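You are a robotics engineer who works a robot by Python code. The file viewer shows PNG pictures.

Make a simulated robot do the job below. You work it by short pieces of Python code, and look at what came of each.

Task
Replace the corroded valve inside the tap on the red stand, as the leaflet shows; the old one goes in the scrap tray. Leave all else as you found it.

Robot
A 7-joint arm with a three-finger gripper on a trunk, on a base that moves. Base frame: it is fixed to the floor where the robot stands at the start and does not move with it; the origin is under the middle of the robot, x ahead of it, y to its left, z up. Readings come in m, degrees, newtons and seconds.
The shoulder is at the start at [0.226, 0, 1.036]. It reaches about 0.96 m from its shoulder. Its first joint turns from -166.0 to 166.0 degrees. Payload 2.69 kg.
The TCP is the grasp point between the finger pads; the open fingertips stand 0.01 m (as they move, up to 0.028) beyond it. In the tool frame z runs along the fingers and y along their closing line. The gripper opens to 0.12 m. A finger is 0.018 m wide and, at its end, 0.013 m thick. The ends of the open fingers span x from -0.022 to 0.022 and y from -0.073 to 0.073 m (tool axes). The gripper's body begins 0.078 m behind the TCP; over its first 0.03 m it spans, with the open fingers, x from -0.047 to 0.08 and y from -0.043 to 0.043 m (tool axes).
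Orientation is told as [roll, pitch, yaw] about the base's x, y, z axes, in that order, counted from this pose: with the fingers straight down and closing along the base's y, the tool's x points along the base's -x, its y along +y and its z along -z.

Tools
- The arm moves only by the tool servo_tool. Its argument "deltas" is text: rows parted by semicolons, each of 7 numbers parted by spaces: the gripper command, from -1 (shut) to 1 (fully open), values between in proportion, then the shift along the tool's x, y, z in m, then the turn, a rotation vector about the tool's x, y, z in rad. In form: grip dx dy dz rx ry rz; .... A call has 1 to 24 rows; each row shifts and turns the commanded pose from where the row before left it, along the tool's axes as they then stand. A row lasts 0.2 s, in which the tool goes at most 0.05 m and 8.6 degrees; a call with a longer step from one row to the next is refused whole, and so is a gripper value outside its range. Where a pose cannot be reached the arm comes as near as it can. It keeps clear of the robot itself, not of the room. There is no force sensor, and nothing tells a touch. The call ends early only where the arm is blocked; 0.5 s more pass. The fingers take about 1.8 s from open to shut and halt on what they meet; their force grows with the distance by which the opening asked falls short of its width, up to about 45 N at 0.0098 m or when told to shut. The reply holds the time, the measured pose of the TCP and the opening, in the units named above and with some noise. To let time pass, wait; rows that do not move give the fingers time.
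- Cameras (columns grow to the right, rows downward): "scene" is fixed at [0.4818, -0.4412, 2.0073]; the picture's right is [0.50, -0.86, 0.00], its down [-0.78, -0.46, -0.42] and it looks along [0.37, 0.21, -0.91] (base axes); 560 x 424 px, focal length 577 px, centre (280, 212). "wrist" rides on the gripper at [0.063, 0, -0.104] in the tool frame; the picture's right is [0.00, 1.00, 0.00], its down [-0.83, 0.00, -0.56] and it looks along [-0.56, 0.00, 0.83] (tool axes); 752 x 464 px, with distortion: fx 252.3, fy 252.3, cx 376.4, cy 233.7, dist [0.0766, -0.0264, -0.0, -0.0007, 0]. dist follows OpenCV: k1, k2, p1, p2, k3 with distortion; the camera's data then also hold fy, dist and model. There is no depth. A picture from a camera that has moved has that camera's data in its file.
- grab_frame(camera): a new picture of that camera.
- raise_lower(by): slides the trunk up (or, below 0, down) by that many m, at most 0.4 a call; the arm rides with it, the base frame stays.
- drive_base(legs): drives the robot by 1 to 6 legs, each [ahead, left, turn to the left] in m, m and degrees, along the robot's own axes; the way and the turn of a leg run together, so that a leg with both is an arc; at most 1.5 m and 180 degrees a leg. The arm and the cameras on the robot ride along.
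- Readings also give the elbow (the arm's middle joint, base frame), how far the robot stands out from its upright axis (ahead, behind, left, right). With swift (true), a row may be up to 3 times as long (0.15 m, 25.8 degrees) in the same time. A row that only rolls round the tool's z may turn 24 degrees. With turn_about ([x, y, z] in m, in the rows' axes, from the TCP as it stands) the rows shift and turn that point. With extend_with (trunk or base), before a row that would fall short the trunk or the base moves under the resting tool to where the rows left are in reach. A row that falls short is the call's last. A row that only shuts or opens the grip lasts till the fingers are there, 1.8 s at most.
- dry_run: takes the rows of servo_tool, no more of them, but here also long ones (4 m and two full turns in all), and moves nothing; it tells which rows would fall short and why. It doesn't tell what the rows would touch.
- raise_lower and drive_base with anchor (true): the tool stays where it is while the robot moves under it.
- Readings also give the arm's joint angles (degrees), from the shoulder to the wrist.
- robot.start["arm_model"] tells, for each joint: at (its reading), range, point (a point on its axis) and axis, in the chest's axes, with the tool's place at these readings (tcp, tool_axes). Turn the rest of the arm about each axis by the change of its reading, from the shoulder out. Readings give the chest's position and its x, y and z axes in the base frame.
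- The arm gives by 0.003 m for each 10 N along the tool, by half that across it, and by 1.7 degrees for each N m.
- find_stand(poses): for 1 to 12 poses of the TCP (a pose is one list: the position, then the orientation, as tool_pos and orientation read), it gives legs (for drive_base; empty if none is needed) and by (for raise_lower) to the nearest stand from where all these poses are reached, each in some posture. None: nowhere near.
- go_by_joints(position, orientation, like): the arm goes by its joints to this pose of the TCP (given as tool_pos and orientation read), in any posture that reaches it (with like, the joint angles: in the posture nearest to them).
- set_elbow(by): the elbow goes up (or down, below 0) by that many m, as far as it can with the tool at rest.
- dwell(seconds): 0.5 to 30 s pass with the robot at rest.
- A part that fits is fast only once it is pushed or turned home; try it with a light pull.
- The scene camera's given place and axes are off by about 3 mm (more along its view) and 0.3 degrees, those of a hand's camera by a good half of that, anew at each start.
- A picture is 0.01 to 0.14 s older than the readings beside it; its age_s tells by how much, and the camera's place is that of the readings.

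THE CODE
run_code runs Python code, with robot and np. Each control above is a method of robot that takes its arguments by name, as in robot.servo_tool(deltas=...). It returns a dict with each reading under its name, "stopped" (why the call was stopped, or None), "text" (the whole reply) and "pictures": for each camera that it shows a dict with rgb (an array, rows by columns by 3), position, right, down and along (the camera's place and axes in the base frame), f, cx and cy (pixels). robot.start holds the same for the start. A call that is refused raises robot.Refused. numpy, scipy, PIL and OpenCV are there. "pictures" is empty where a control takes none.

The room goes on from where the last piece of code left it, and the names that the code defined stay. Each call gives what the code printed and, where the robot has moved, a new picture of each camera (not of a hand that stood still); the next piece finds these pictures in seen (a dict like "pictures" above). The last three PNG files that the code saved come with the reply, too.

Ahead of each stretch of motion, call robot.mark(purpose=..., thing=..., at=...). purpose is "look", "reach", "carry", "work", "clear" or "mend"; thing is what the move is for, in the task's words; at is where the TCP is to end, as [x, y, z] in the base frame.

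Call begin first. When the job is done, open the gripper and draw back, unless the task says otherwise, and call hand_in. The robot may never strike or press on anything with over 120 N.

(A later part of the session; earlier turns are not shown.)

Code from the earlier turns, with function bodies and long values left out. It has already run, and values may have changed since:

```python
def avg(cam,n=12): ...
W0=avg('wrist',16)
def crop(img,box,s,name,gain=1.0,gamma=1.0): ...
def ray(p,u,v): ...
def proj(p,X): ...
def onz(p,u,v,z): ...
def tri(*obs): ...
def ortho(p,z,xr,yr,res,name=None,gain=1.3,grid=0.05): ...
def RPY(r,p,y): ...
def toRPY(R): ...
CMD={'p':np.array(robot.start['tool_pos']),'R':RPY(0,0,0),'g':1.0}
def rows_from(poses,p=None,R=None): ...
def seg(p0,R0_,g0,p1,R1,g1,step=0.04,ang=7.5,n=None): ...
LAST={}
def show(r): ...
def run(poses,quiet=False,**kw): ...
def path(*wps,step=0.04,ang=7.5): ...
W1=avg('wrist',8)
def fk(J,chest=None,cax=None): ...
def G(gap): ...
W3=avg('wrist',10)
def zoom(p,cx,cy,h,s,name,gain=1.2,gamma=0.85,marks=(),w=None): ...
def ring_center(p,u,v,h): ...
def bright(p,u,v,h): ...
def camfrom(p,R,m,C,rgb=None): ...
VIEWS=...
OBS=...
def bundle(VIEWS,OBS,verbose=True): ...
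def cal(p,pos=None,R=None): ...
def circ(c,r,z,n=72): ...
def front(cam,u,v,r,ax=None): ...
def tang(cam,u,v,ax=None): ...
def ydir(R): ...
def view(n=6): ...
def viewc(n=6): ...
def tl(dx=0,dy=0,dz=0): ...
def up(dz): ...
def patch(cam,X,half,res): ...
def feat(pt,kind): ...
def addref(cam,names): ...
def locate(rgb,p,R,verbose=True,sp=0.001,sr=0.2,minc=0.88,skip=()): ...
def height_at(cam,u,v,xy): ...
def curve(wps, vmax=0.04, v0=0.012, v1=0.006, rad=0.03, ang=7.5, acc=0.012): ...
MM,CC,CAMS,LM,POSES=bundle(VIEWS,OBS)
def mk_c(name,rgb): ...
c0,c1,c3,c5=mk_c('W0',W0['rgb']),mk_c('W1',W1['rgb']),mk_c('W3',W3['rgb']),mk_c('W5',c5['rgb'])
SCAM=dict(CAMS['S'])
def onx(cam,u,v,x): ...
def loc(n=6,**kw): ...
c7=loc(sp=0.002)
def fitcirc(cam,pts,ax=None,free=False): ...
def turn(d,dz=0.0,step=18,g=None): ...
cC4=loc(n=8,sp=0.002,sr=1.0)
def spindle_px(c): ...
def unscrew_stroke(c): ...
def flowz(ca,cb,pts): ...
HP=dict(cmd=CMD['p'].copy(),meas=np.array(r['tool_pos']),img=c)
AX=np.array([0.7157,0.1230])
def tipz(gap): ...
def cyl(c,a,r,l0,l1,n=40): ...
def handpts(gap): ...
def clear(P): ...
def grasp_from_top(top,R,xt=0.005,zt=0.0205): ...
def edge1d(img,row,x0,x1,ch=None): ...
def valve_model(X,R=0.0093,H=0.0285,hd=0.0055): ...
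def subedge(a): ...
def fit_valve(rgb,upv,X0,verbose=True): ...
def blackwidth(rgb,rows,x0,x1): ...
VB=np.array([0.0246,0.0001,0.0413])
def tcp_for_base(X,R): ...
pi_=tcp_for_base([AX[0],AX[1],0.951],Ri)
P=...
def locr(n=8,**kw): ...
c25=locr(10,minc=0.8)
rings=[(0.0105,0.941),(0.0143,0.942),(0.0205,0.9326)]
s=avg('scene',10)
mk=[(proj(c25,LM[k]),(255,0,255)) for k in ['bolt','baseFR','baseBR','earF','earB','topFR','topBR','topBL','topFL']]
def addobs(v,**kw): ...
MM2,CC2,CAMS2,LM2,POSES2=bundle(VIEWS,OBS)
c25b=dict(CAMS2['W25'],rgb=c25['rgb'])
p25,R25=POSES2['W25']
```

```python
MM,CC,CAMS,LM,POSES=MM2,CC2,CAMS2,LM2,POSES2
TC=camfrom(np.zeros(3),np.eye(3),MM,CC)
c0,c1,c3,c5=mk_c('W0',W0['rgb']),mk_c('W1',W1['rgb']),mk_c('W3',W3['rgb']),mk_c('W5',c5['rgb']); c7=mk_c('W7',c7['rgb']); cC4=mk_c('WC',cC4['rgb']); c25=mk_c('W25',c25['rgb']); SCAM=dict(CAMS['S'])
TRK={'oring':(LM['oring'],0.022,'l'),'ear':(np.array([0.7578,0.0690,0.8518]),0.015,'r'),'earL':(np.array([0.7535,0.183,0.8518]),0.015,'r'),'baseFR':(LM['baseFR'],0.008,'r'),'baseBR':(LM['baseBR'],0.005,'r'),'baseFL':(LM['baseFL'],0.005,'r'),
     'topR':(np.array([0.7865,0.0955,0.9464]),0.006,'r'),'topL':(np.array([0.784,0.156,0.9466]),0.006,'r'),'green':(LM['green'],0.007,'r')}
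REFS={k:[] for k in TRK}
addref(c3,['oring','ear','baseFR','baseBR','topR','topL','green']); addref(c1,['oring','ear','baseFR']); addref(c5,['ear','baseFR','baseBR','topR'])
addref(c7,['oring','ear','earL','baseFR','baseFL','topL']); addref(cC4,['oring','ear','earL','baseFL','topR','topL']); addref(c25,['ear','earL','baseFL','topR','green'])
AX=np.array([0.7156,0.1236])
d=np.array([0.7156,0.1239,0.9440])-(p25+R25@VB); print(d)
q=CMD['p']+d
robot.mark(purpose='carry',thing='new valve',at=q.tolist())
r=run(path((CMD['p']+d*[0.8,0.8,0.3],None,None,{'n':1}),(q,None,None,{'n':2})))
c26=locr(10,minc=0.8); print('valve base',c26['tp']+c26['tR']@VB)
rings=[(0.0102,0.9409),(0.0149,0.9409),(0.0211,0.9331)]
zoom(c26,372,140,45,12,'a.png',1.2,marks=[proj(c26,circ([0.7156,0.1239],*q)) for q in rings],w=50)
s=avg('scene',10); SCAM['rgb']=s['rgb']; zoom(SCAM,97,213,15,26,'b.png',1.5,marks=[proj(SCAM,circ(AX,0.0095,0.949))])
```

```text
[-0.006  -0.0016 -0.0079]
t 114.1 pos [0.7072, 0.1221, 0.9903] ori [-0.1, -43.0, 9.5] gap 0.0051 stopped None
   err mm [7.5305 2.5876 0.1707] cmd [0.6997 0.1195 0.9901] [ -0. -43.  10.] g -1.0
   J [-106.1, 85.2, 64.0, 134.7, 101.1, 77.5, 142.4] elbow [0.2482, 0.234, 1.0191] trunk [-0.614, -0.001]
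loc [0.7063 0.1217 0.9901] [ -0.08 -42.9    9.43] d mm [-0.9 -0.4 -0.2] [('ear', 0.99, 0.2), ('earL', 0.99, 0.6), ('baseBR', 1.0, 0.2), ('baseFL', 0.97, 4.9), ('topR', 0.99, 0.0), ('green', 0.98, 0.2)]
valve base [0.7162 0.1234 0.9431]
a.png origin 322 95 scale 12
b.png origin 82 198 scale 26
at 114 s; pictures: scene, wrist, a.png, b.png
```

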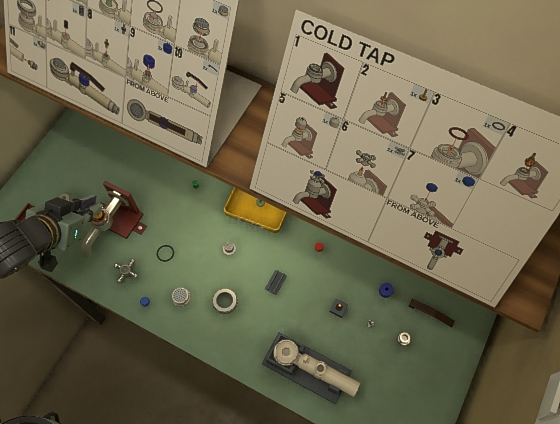

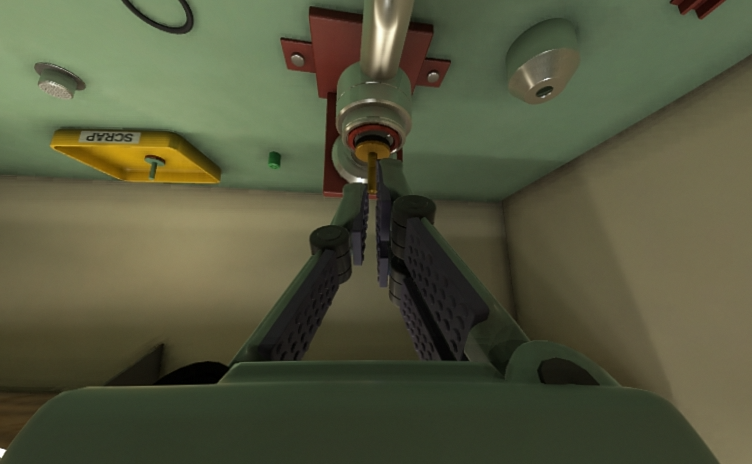

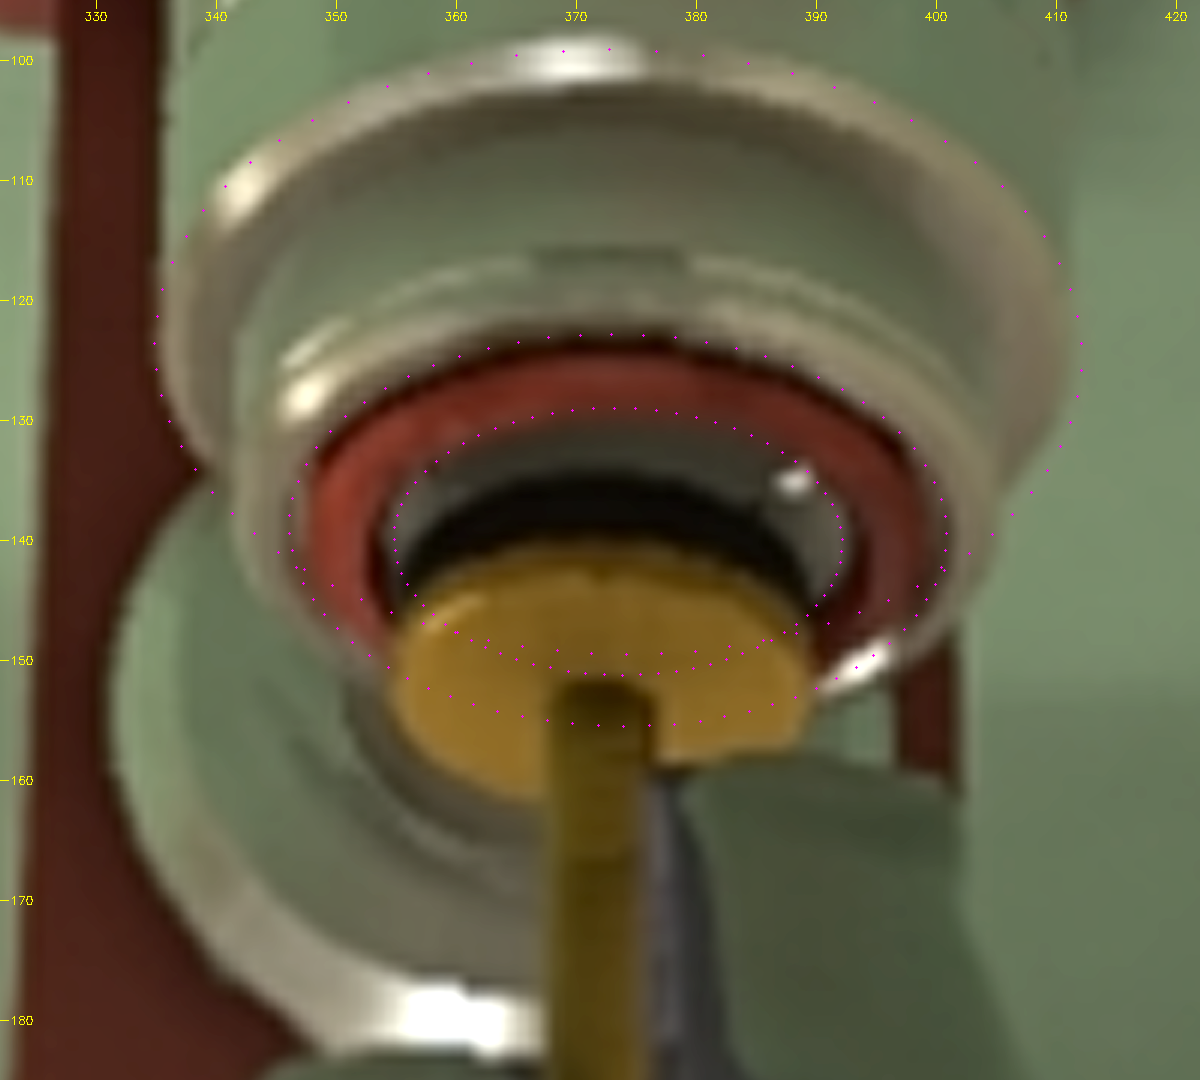

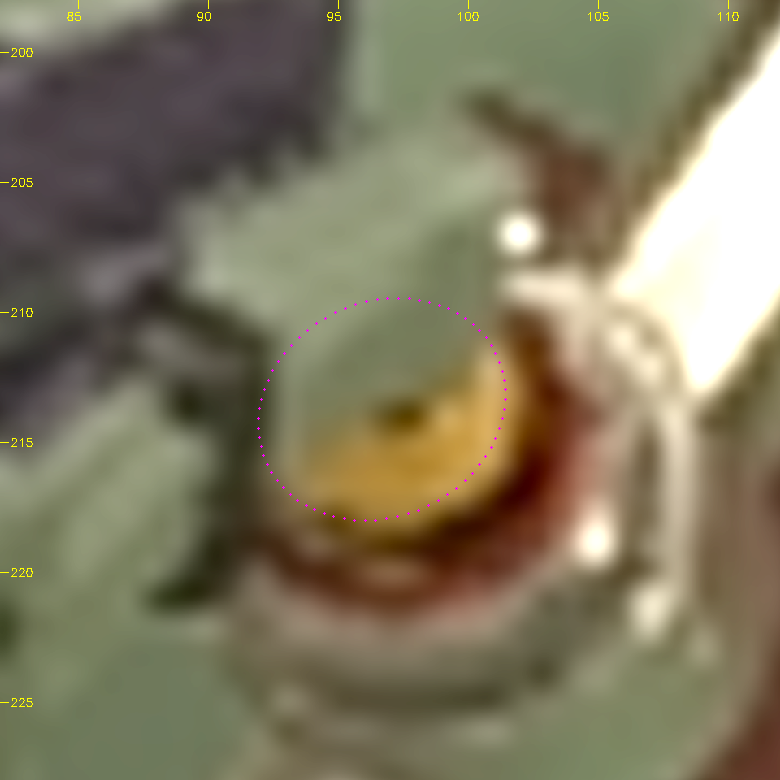

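```python
q=CMD['p']+[-0.0006,0.0005,0]
robot.mark(purpose='carry',thing='new valve (into the tap)',at=(q+[0,0,-0.013]).tolist())
r=run(path((q+[0,0,-0.001],None,None,{'n':1}),(q+[0,0,-0.0075],None,None,{'n':3})))
c27=locr(10,minc=0.8,skip=('baseFL',)); print('valve base',c27['tp']+c27['tR']@VB)
zoom(c27,372,150,45,12,'a.png',1.2,marks=[proj(c27,circ([0.7156,0.1239],*q)) for q in rings],w=50)
```

```text
t 115.2 pos [0.7056, 0.1229, 0.9856] ori [0.1, -43.4, 9.5] gap 0.0051 stopped None
   err mm [6.5305 2.8876 2.9707] cmd [0.6991 0.12   0.9826] [ -0. -43.  10.] g -1.0
   J [-106.7, 84.4, 64.8, 135.1, 102.0, 76.9, 142.8] elbow [0.2387, 0.2332, 1.016] trunk [-0.614, -0.001]
loc [0.7049 0.1235 0.9856] [  0.04 -43.3    9.4 ] d mm [-0.7  0.6  0. ] [('ear', 0.99, 0.1), ('earL', 0.99, 0.1), ('baseBR', 1.0, 0.2), ('topR', 0.99, 0.1), ('green', 0.96, 0.1)]
valve base [0.7152 0.1253 0.9387]
a.png origin 322 105 scale 12
at 115 s; pictures: scene, wrist, a.png
```

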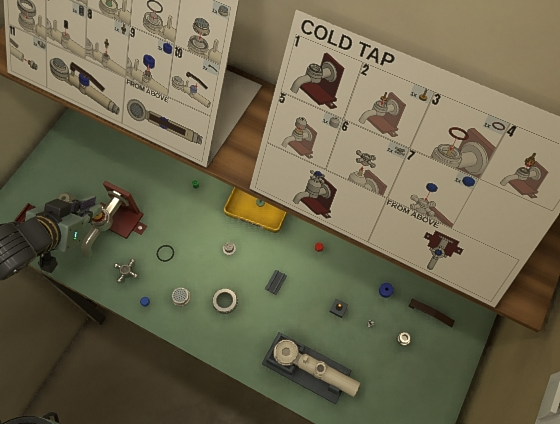

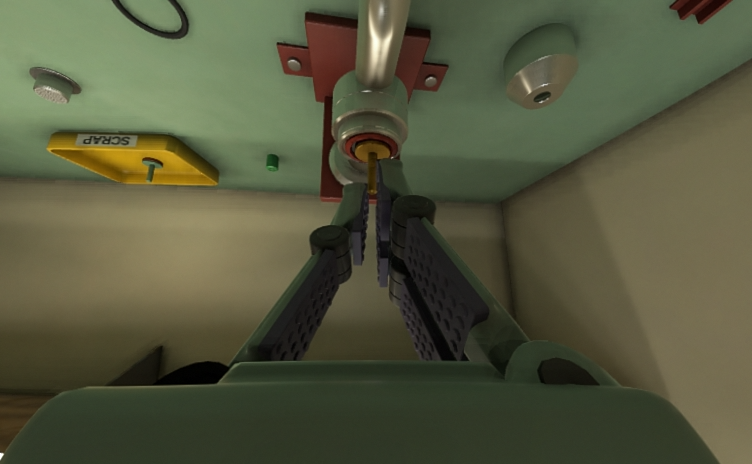

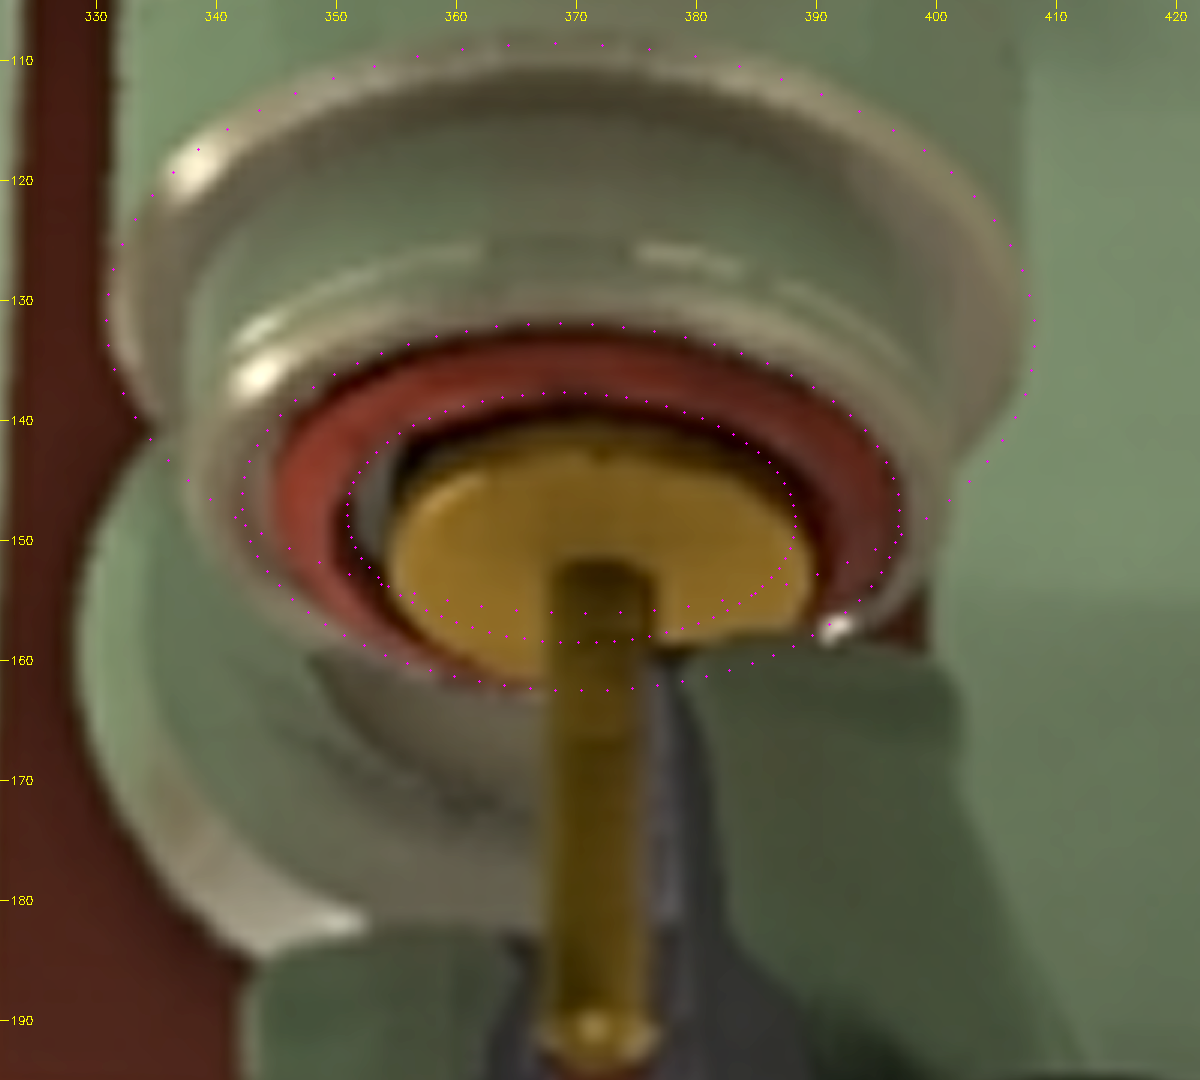

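```python
q=CMD['p']+[0.0004,-0.0014,0.0035]
robot.mark(purpose='mend',thing='new valve (centre it in the bore)',at=q.tolist())
r=run(path((q,None,None,{'n':2})))
c28=locr(10,minc=0.8,skip=('baseFL',)); print('valve base',c28['tp']+c28['tR']@VB)
zoom(c28,372,150,45,12,'a.png',1.2,marks=[proj(c28,circ([0.7156,0.1239],*q)) for q in rings],w=50)
```

```text
t 115.9 pos [0.7068, 0.1215, 0.9849] ori [0.0, -42.9, 9.6] gap 0.0051 stopped None
   err mm [ 7.3305  2.8876 -1.2293] cmd [0.6995 0.1186 0.9861] [ -0. -43.  10.] g -1.0
   J [-106.4, 84.7, 64.7, 135.0, 101.8, 77.2, 142.5] elbow [0.2426, 0.2355, 1.0171] trunk [-0.614, -0.001]
loc [0.7056 0.1223 0.9853] [  0.   -42.88   9.5 ] d mm [-1.2  0.8  0.4] [('ear', 0.99, 0.0), ('earL', 0.99, 0.2), ('baseBR', 1.0, 0.3), ('topR', 0.99, 0.1), ('green', 0.97, 0.1)]
valve base [0.7155 0.1241 0.9383]
a.png origin 322 105 scale 12
at 116 s; pictures: scene, wrist, a.png
```

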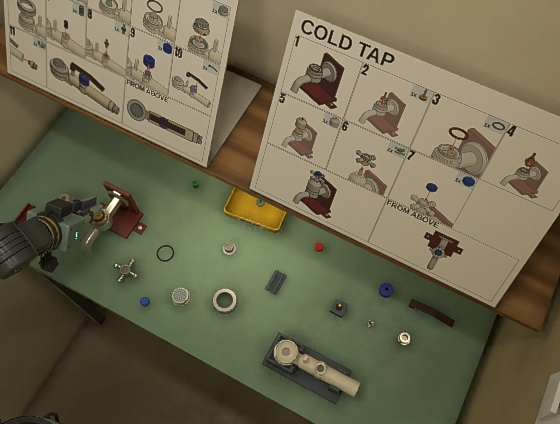

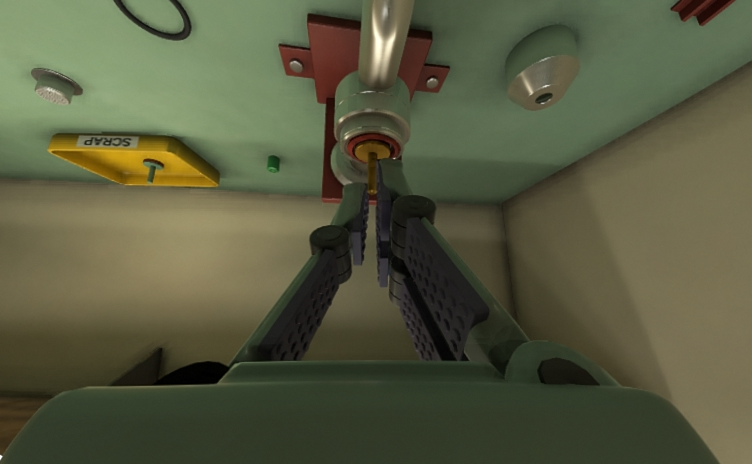

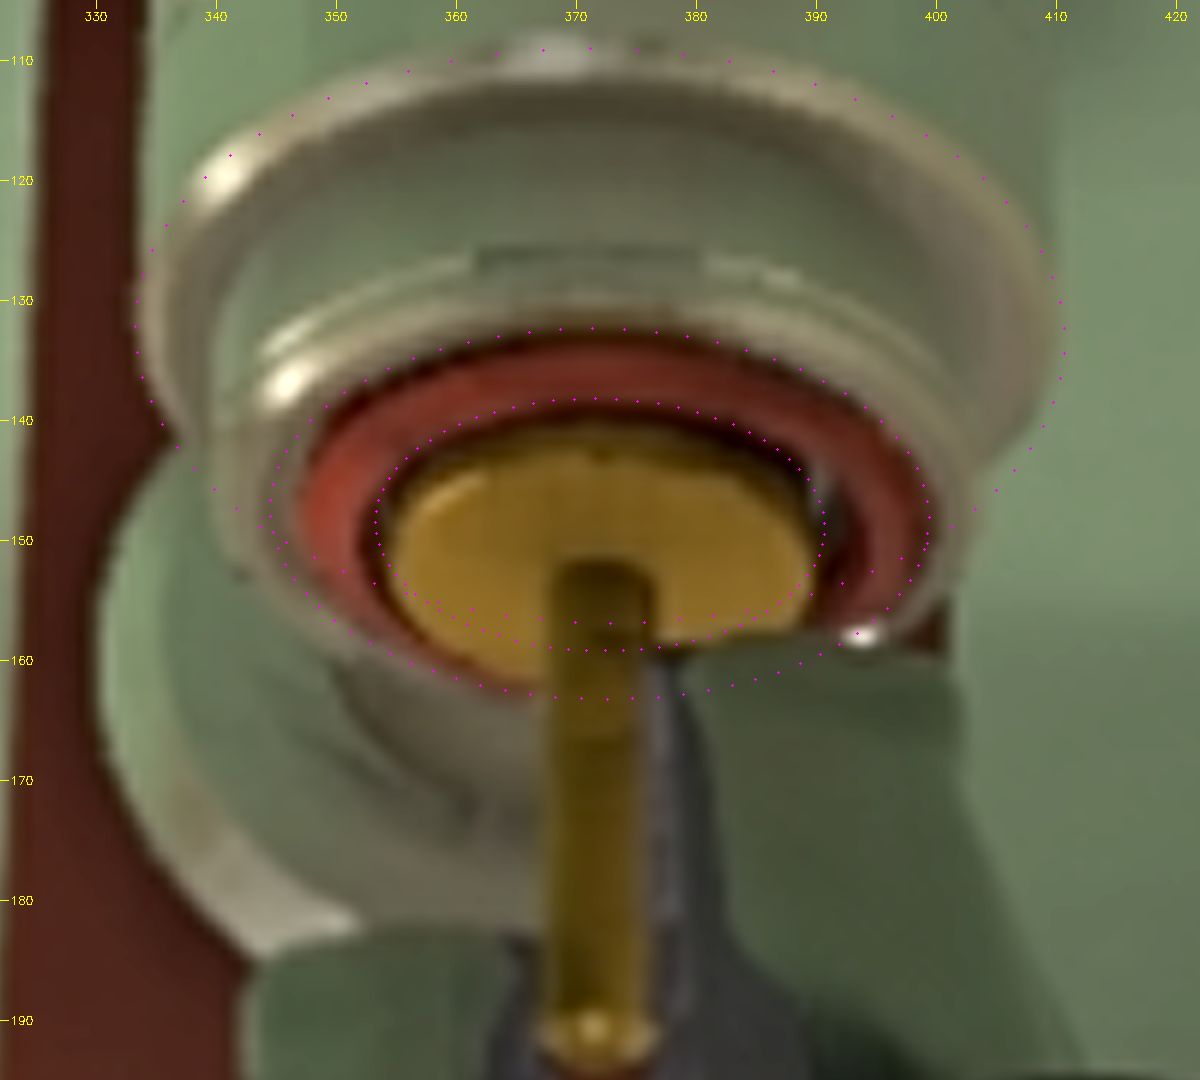

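```python
q=CMD['p']+[0,-0.0002,-0.0082]
robot.mark(purpose='carry',thing='new valve (into the tap)',at=q.tolist())
r=run(path((q,None,None,{'n':4})))
c29=locr(10,minc=0.8,skip=('baseFL',)); print('valve base',c29['tp']+c29['tR']@VB,'finger corner',c29['tp']+c29['tR']@np.array([0.022,0,0.0254]))
zoom(c29,372,160,45,12,'a.png',1.2,marks=[proj(c29,circ([0.7156,0.1239],*q)) for q in rings],w=50)
```

```text
t 117.0 pos [0.7068, 0.1206, 0.9771] ori [0.2, -43.0, 9.5] gap 0.0051 stopped None
   err mm [ 7.3305  2.1876 -0.8293] cmd [0.6995 0.1184 0.9779] [ -0. -43.  10.] g -1.0
   J [-106.5, 84.2, 65.9, 135.6, 103.1, 76.9, 142.1] elbow [0.2423, 0.2341, 1.0143] trunk [-0.614, -0.001]
loc [0.7064 0.1212 0.9778] [  0.17 -42.75   9.56] d mm [-0.4  0.6  0.7] [('ear', 0.99, 0.3), ('earL', 0.99, 0.4), ('baseFR', 0.98, 1.3), ('baseBR', 1.0, 0.1), ('topR', 1.0, 0.1), ('green', 0.96, 0.2)]
valve base [0.7162 0.1231 0.9308] finger corner [0.7074 0.1215 0.9443]
a.png origin 322 115 scale 12
at 117 s; pictures: scene, wrist, a.png
```

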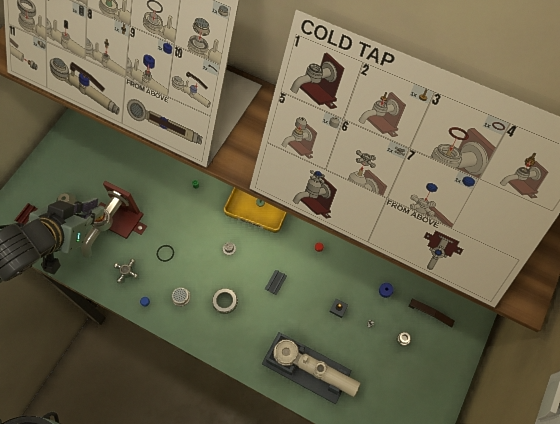

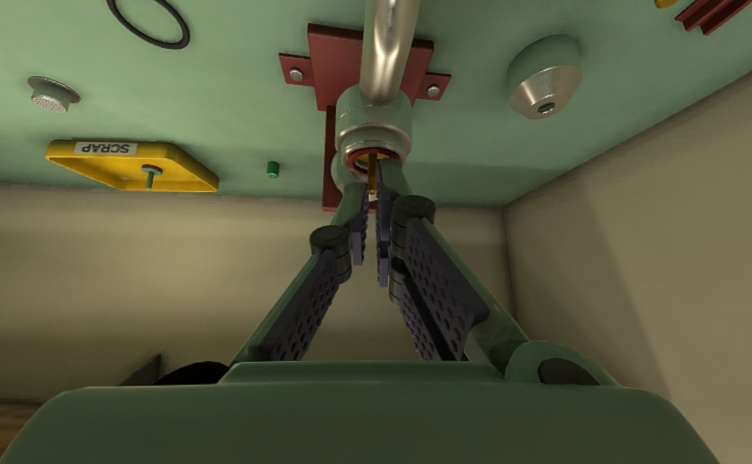

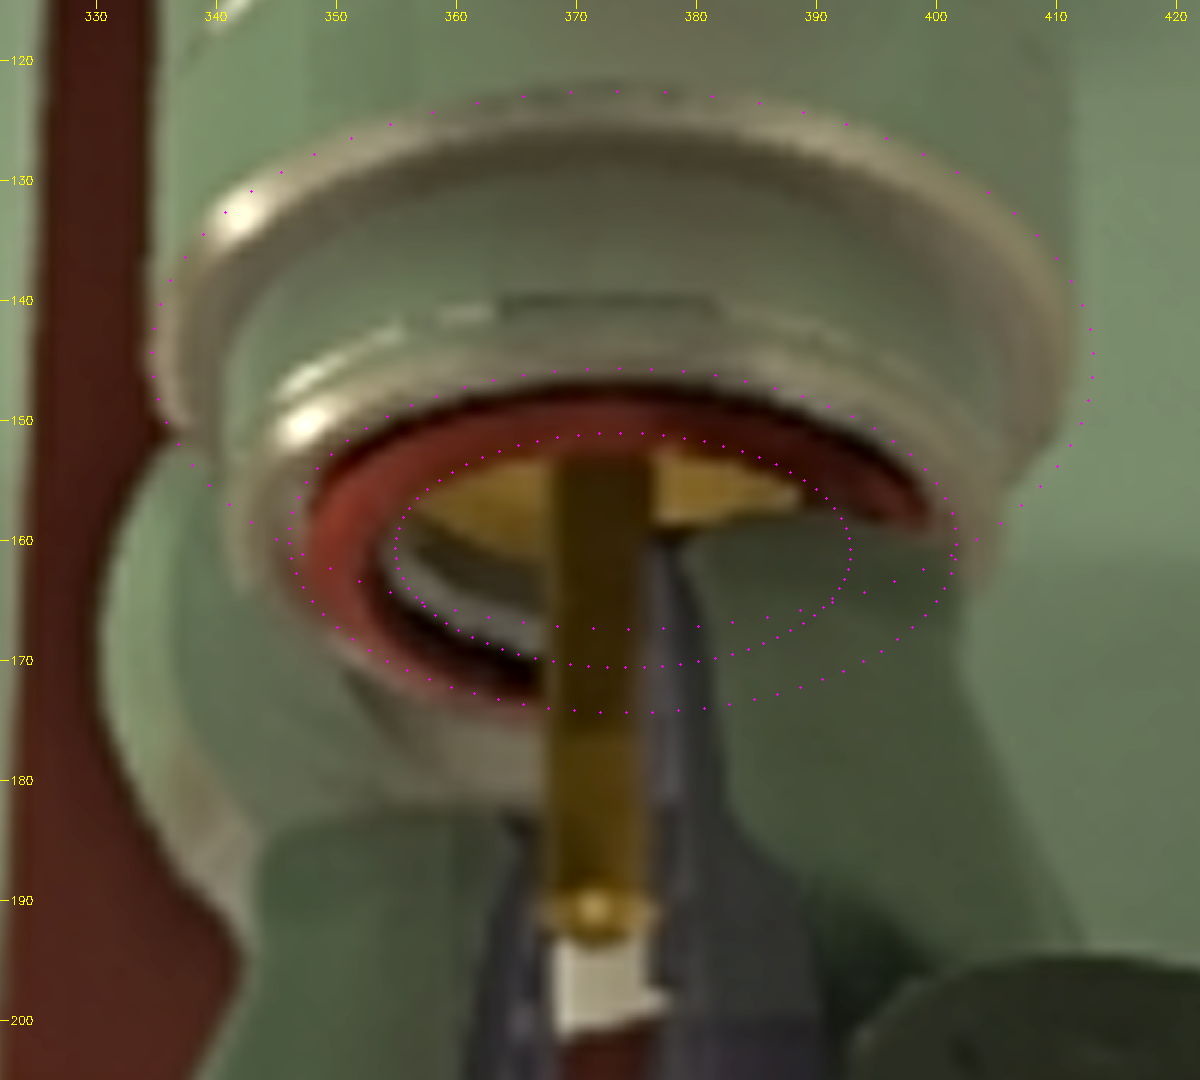

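```python
q=CMD['p']+[-0.0002,0.0004,-0.0008]
robot.mark(purpose='clear',thing='new valve',at=q.tolist())
r=run(path((q,None,None,{'n':1}),(None,None,G(0.014),{'n':1}),(None,None,None,{'n':1})))
c30=locr(10,minc=0.8,skip=('baseFL','baseFR'))
zoom(c30,372,165,45,12,'a.png',1.2,marks=[proj(c30,circ([0.7156,0.1239],*q)) for q in [(0.0149,0.9409),(0.0024,0.9500)]],w=50)
s=avg('scene',10); SCAM['rgb']=s['rgb']; zoom(SCAM,97,213,15,26,'b.png',1.5)
```

```text
t 117.9 pos [0.706, 0.1208, 0.978] ori [0.0, -42.9, 9.4] gap 0.0136 stopped None
   err mm [6.7305 1.9876 0.8707] cmd [0.6993 0.1188 0.9771] [ -0. -43.  10.] g -0.767
   J [-106.6, 84.2, 65.9, 135.6, 103.0, 76.9, 142.2] elbow [0.2423, 0.2341, 1.0143] trunk [-0.614, -0.001]
loc [0.7058 0.121  0.9774] [  0.12 -42.72   9.33] d mm [-0.2  0.2 -0.6] [('ear', 0.99, 0.1), ('earL', 0.99, 0.1), ('baseBR', 1.0, 0.2), ('green', 0.95, 0.1)]
a.png origin 322 120 scale 12
b.png origin 82 198 scale 26
at 118 s; pictures: scene, wrist, a.png, b.png
```

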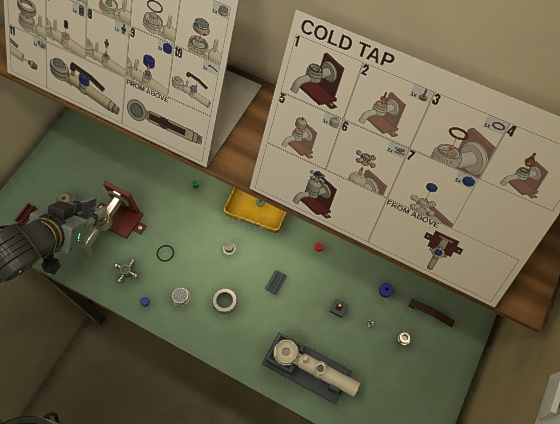

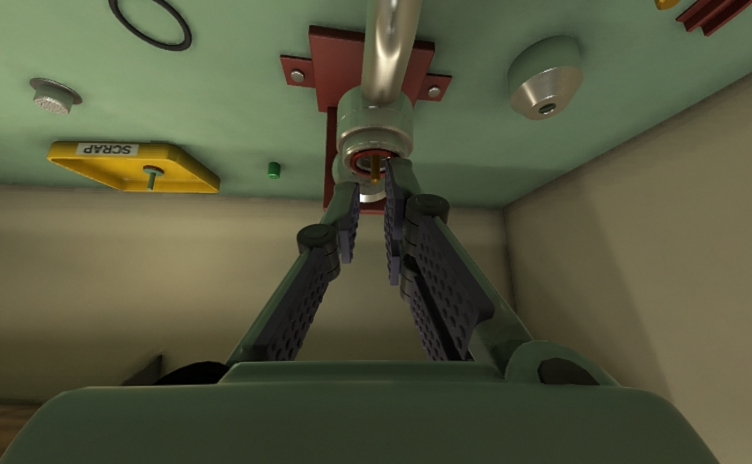

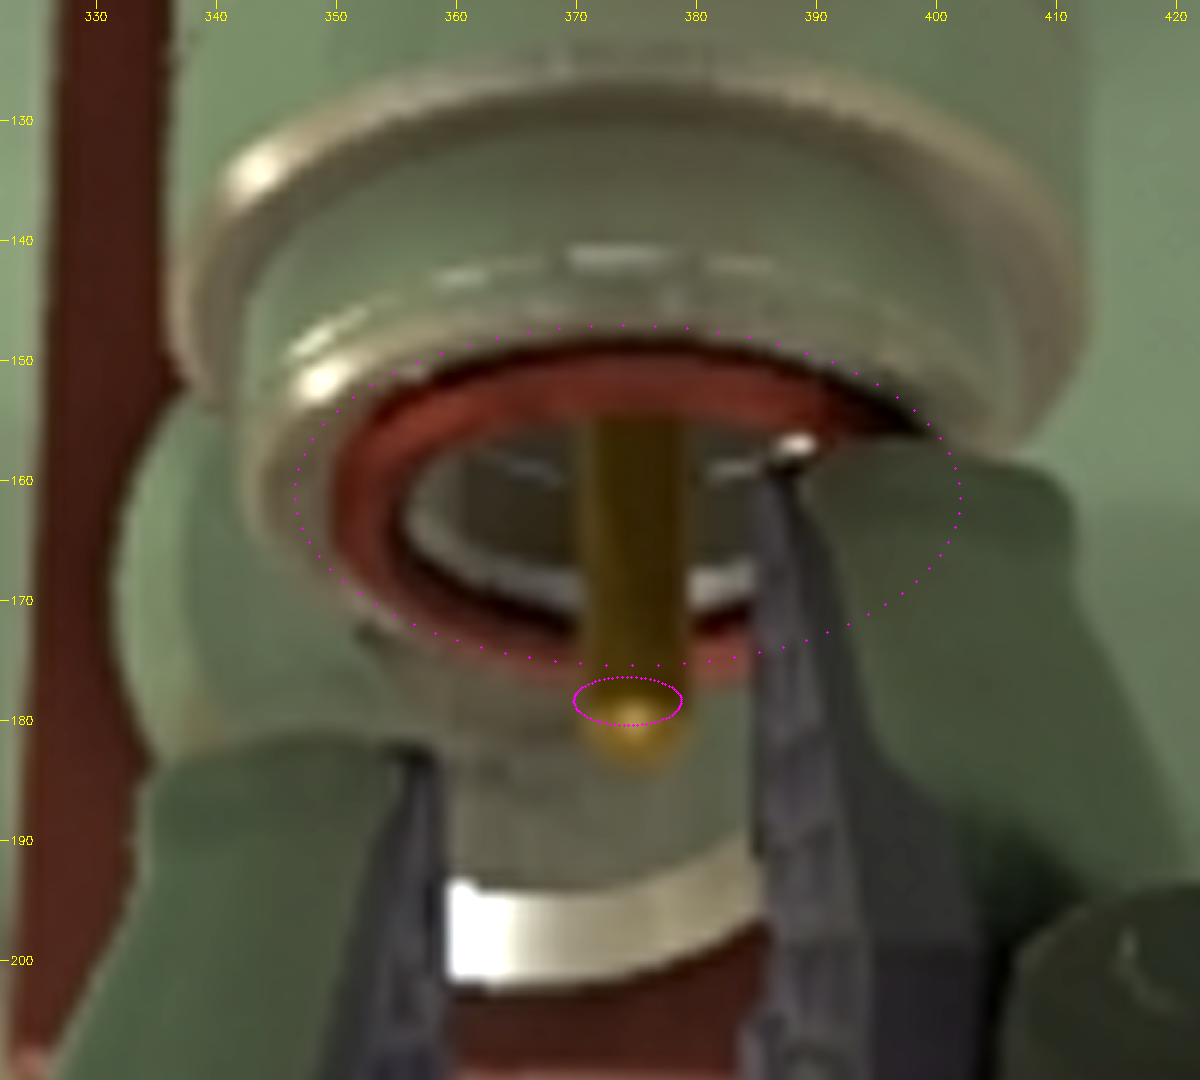

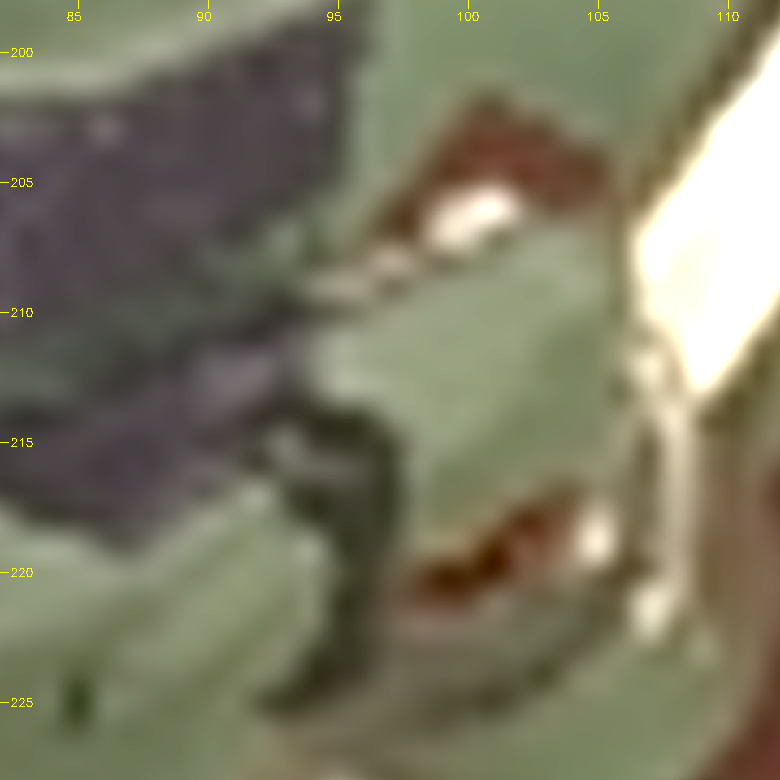

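```python
CMD['p']=c30['tp'].copy(); CMD['R']=RPY(0,-43,9.5)
Rh=RPY(0,0,39.8)
ph=np.array([0.6466,0.2225,0.945])
P=curve([(CMD['p']+[-0.012,0,0.028],None,G(0.02)),([0.67,0.18,1.0],RPY(0,-18,27),G(0.04)),(ph+[0,0,0.02],Rh,G(0.044)),(ph,Rh)],rad=0.02)
print(len(P),robot.dry_run(deltas=rows_from(P))['text'])
robot.mark(purpose='reach',thing='headgear of the tap',at=ph.tolist())
r=run(P)
c31=locr(10)
zoom(c31,372,185,50,9,'a.png',1.3)
s=avg('scene',12); SCAM['rgb']=s['rgb']; zoom(s,100,217,20,24,'b.png',1.7)
zoom(c31,170,215,60,8,'c.png',1.3)
```

```text
11 every row is in reach
t 120.6 pos [0.6458, 0.2228, 0.9446] ori [0.3, 0.1, 39.8] gap 0.044 stopped None
   err mm [-0.8  0.3 -0.4] cmd [0.6466 0.2225 0.945 ] [ 0.   0.  39.8] g -0.267
   J [-99.7, 103.4, 79.0, 103.8, 74.3, 97.4, 133.8] elbow [0.2895, 0.228, 1.1279] trunk [-0.614, -0.001]
loc [0.6489 0.2223 0.9445] [ 0.42  0.01 39.82] d mm [ 3.1 -0.5 -0.1] [('earL', 0.95, 2.5), ('baseFL', 0.96, 1.0), ('topL', 0.99, 0.1)]
a.png origin 322 135 scale 9
b.png origin 80 197 scale 24
c.png origin 110 155 scale 8
at 121 s; pictures: scene, wrist, a.png, b.png, c.png
```

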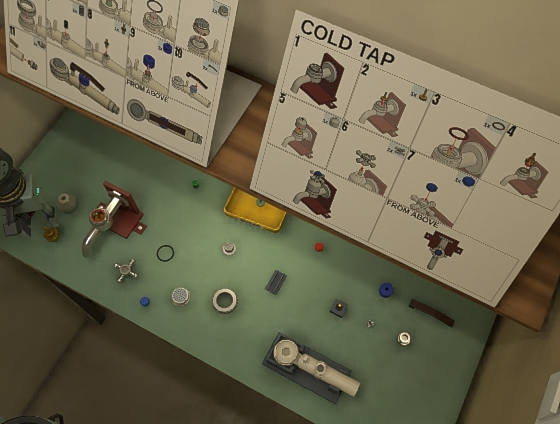

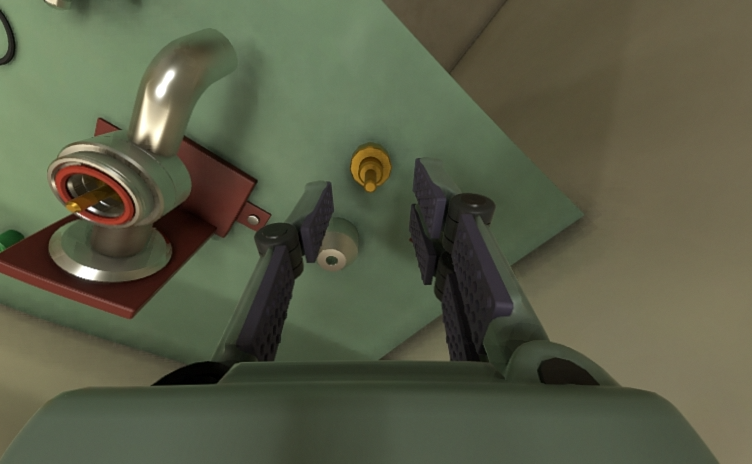

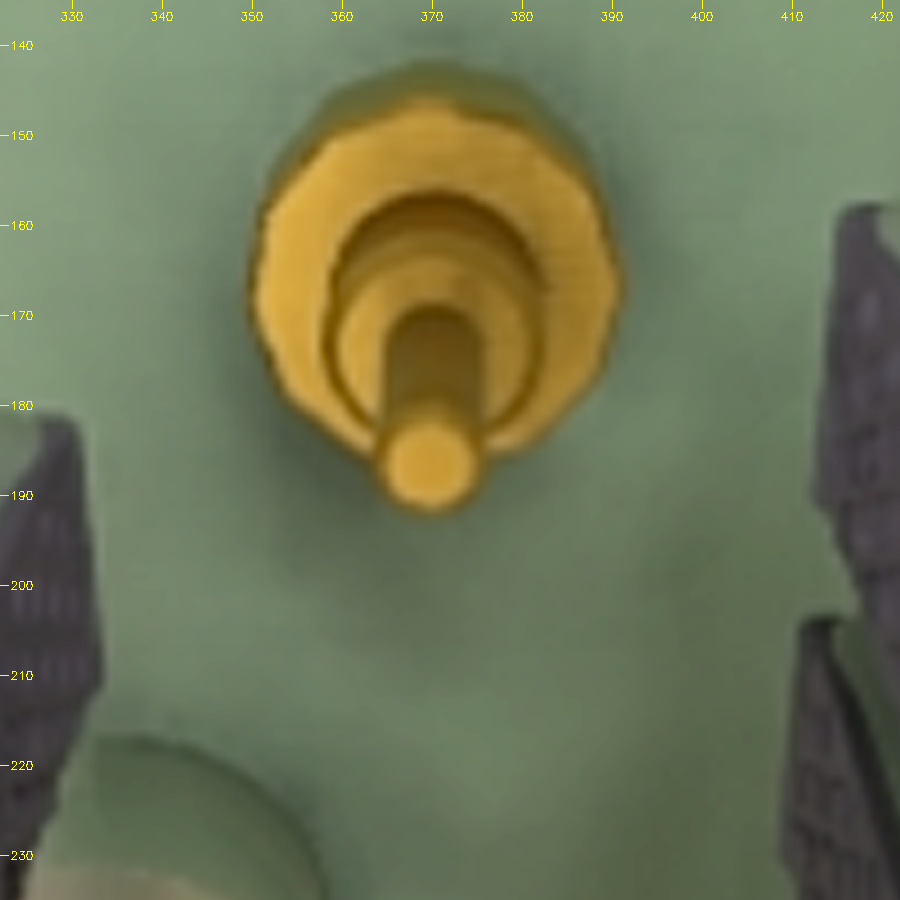

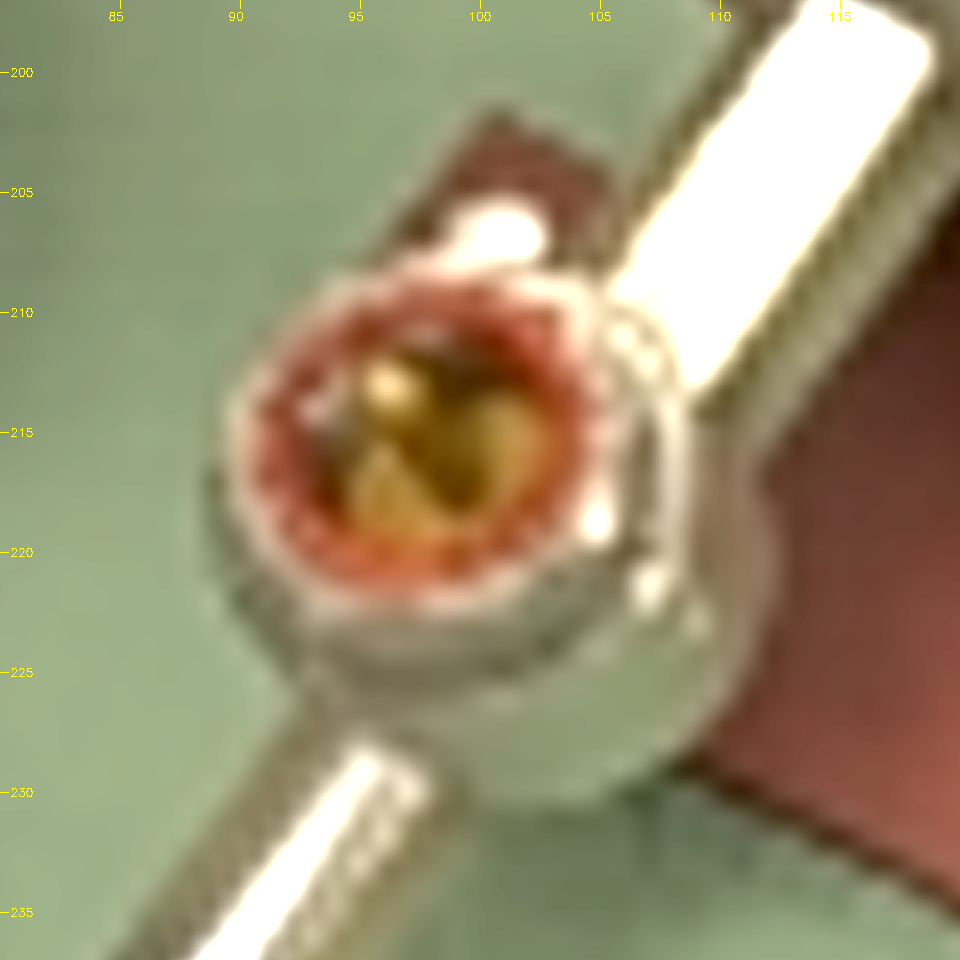

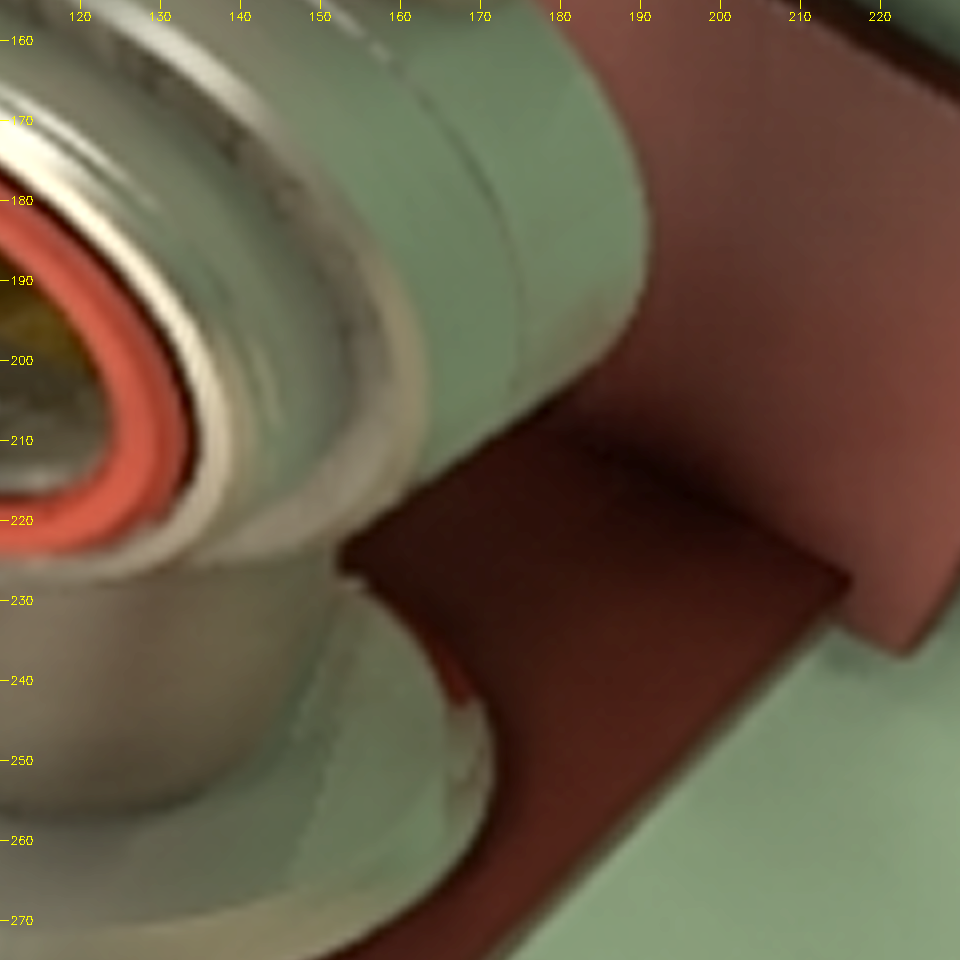

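```python
cr=cal(c31); X=onz(cr,369.8,186.7,0.9047); print(X, onz(cr,370.4,166.3,0.8727))
zoom(c31,95,195,45,10,'c.png',1.3,w=55)
CMD['p']=np.array(LAST['r']['tool_pos'])
ph=np.r_[X[:2],0.889]
robot.mark(purpose='reach',thing='headgear of the tap',at=ph.tolist())
r=run(curve([(ph+[0,0,0.035],),(ph,None,G(0.040))],vmax=0.025))
c32=view(8); uv=spindle_px(c32); print(uv,'held was',spindle_px(HP['img']),onz(TC,*uv,-0.0157))
zoom(c32,372,205,50,8,'a.png',1.3)
```

```text
[0.6459 0.2212 0.9047] [0.6448 0.2202 0.8727]
c.png origin 40 150 scale 10
t 121.8 pos [0.6485, 0.2212, 0.89] ori [0.3, 0.1, 40.0] gap 0.04 stopped None
   err mm [2.6197 0.0429 1.    ] cmd [0.6459 0.2212 0.889 ] [ 0.   0.  39.8] g -0.333
   J [-100.0, 99.5, 83.8, 106.8, 79.2, 93.4, 132.5] elbow [0.2873, 0.2358, 1.0981] trunk [-0.614, -0.001]
[370.9688 240.4219] held was [371.0505 242.4444] [ 0.0009  0.0001 -0.0157]
a.png origin 322 155 scale 8
at 122 s; pictures: scene, wrist, c.png, a.png
```

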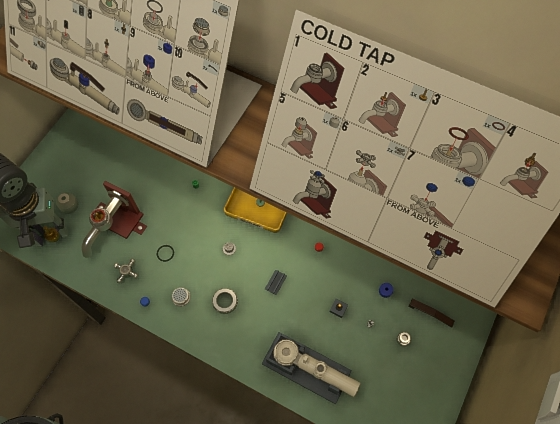

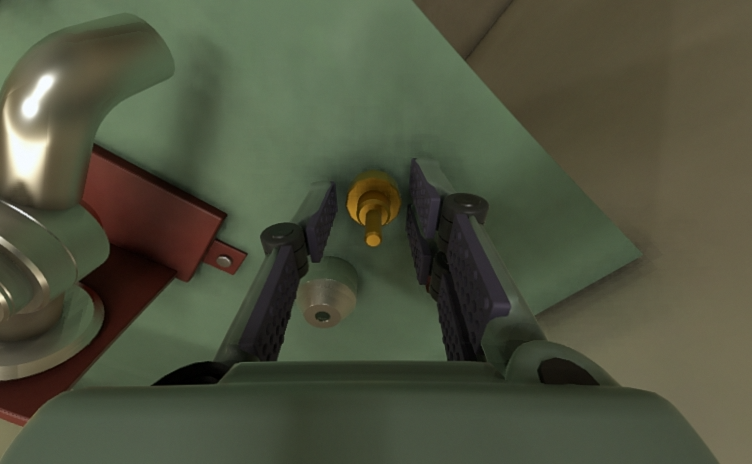

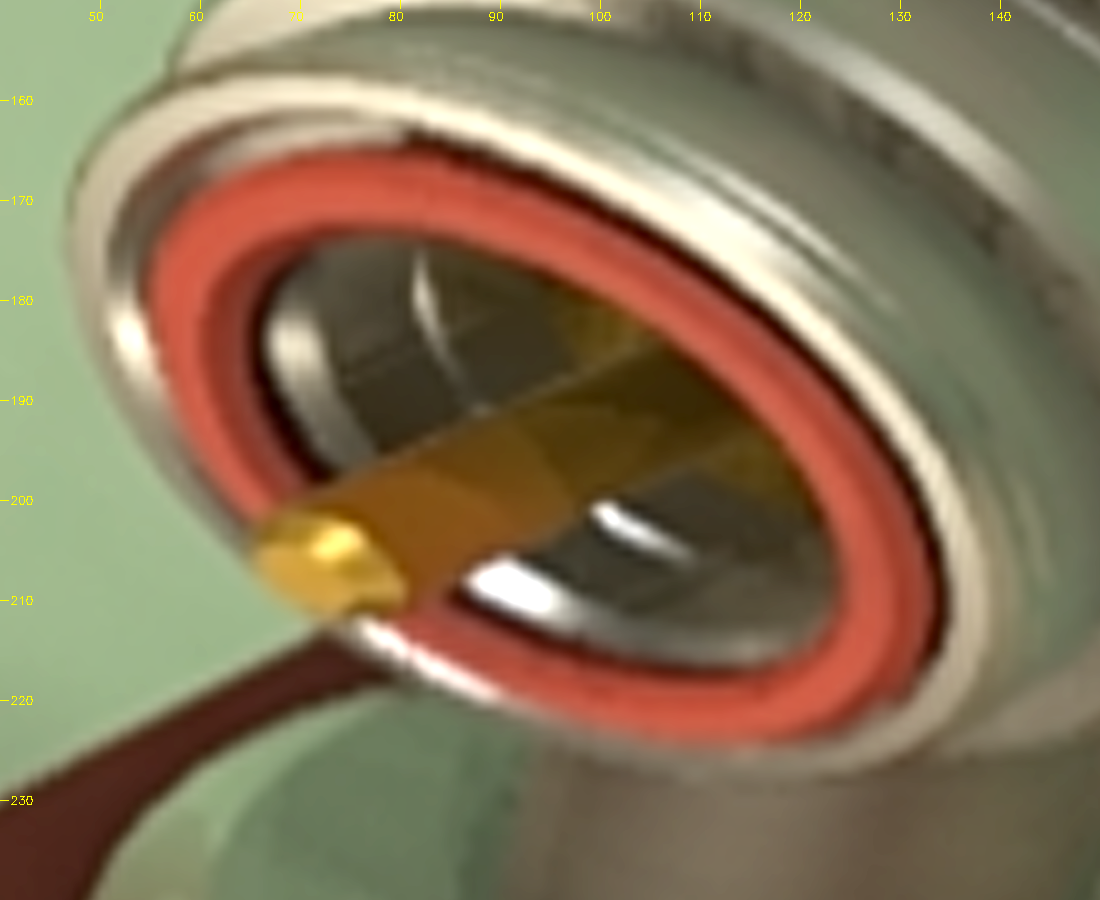

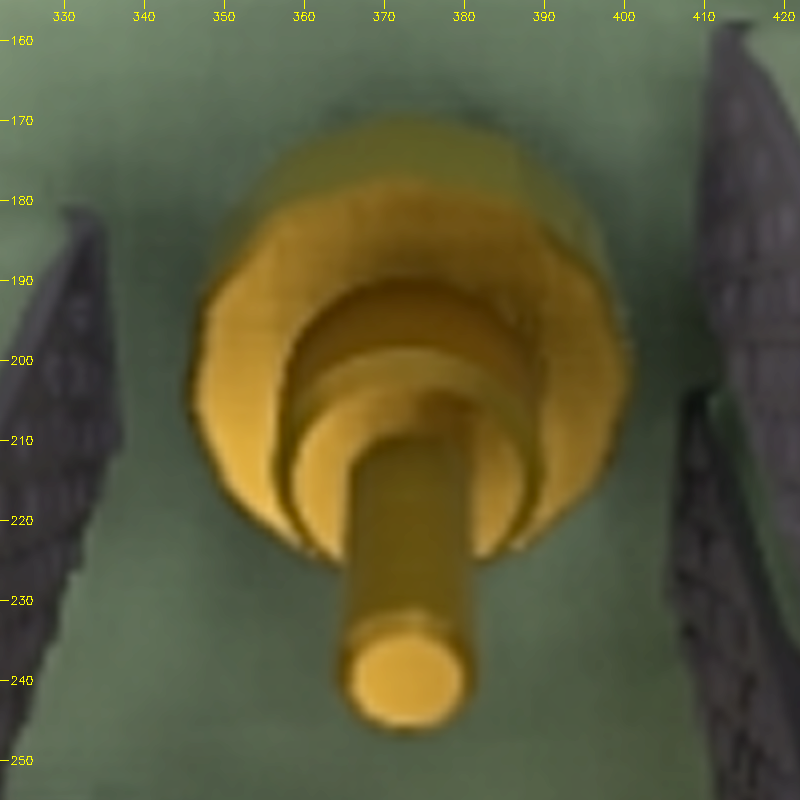

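```python
r=run(path((tl(0.0004,0.0005,0.0008),None,G(0.034),{'n':1}),(None,None,G(0.016),{'n':1})))
c33=view(8); zoom(c33,372,205,50,7,'a.png',1.3)
assert 0.026<r['finger_gap']<0.031
CMD['p']=np.array(r['tool_pos'])*0.5+CMD['p']*0.5
Rh=RPY(0,0,30)
ph=np.r_[AX,0.9965]
P=curve([(up(0.07),),([0.685,0.165,1.015],RPY(0,0,34)),(ph+[-0.003,0.004,0.016],Rh),(ph,Rh)],rad=0.025)
robot.mark(purpose='carry',thing='headgear of the tap',at=ph.tolist())
r=run(P)
c34=locr(10)
rings=[(0.0149,0.9409),(0.0211,0.9331)]
zoom(c34,372,190,60,9,'b.png',1.3,marks=[proj(c34,circ(AX,*q)) for q in rings])
s=avg('scene',8); SCAM['rgb']=s['rgb']; zoom(SCAM,97,210,20,20,'c.png',1.7)
```

```text
t 122.6 pos [0.6462, 0.222, 0.8896] ori [0.3, 0.1, 40.0] gap 0.029 stopped None
   err mm [0.9471 0.7148 1.4   ] cmd [0.6453 0.2213 0.8882] [ 0.   0.  39.8] g -0.733
   J [-100.1, 99.4, 83.9, 106.9, 79.3, 93.3, 132.6] elbow [0.2866, 0.2337, 1.0995] trunk [-0.614, -0.001]
a.png origin 322 155 scale 7
t 124.8 pos [0.7168, 0.1239, 0.9953] ori [0.1, 0.1, 30.3] gap 0.029 stopped None
   err mm [ 1.2  0.3 -1.2] cmd [0.7156 0.1236 0.9965] [ 0.  0. 30.] g -0.733
   J [-85.8, 108.4, 75.8, 102.0, 68.8, 99.4, 129.6] elbow [0.3719, 0.2154, 1.1602] trunk [-0.614, -0.001]
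loc [0.7165 0.1243 0.995 ] [ 0.06  0.21 30.39] d mm [-0.3  0.4 -0.3] [('oring', 0.99, 0.2), ('ear', 1.0, 0.1), ('baseFR', 1.0, 0.2), ('baseBR', 1.0, 0.1), ('topL', 1.0, 0.1), ('green', 0.94, 0.1)]
b.png origin 312 130 scale 9
c.png origin 77 190 scale 20
at 125 s; pictures: scene, wrist, a.png, b.png, c.png
```

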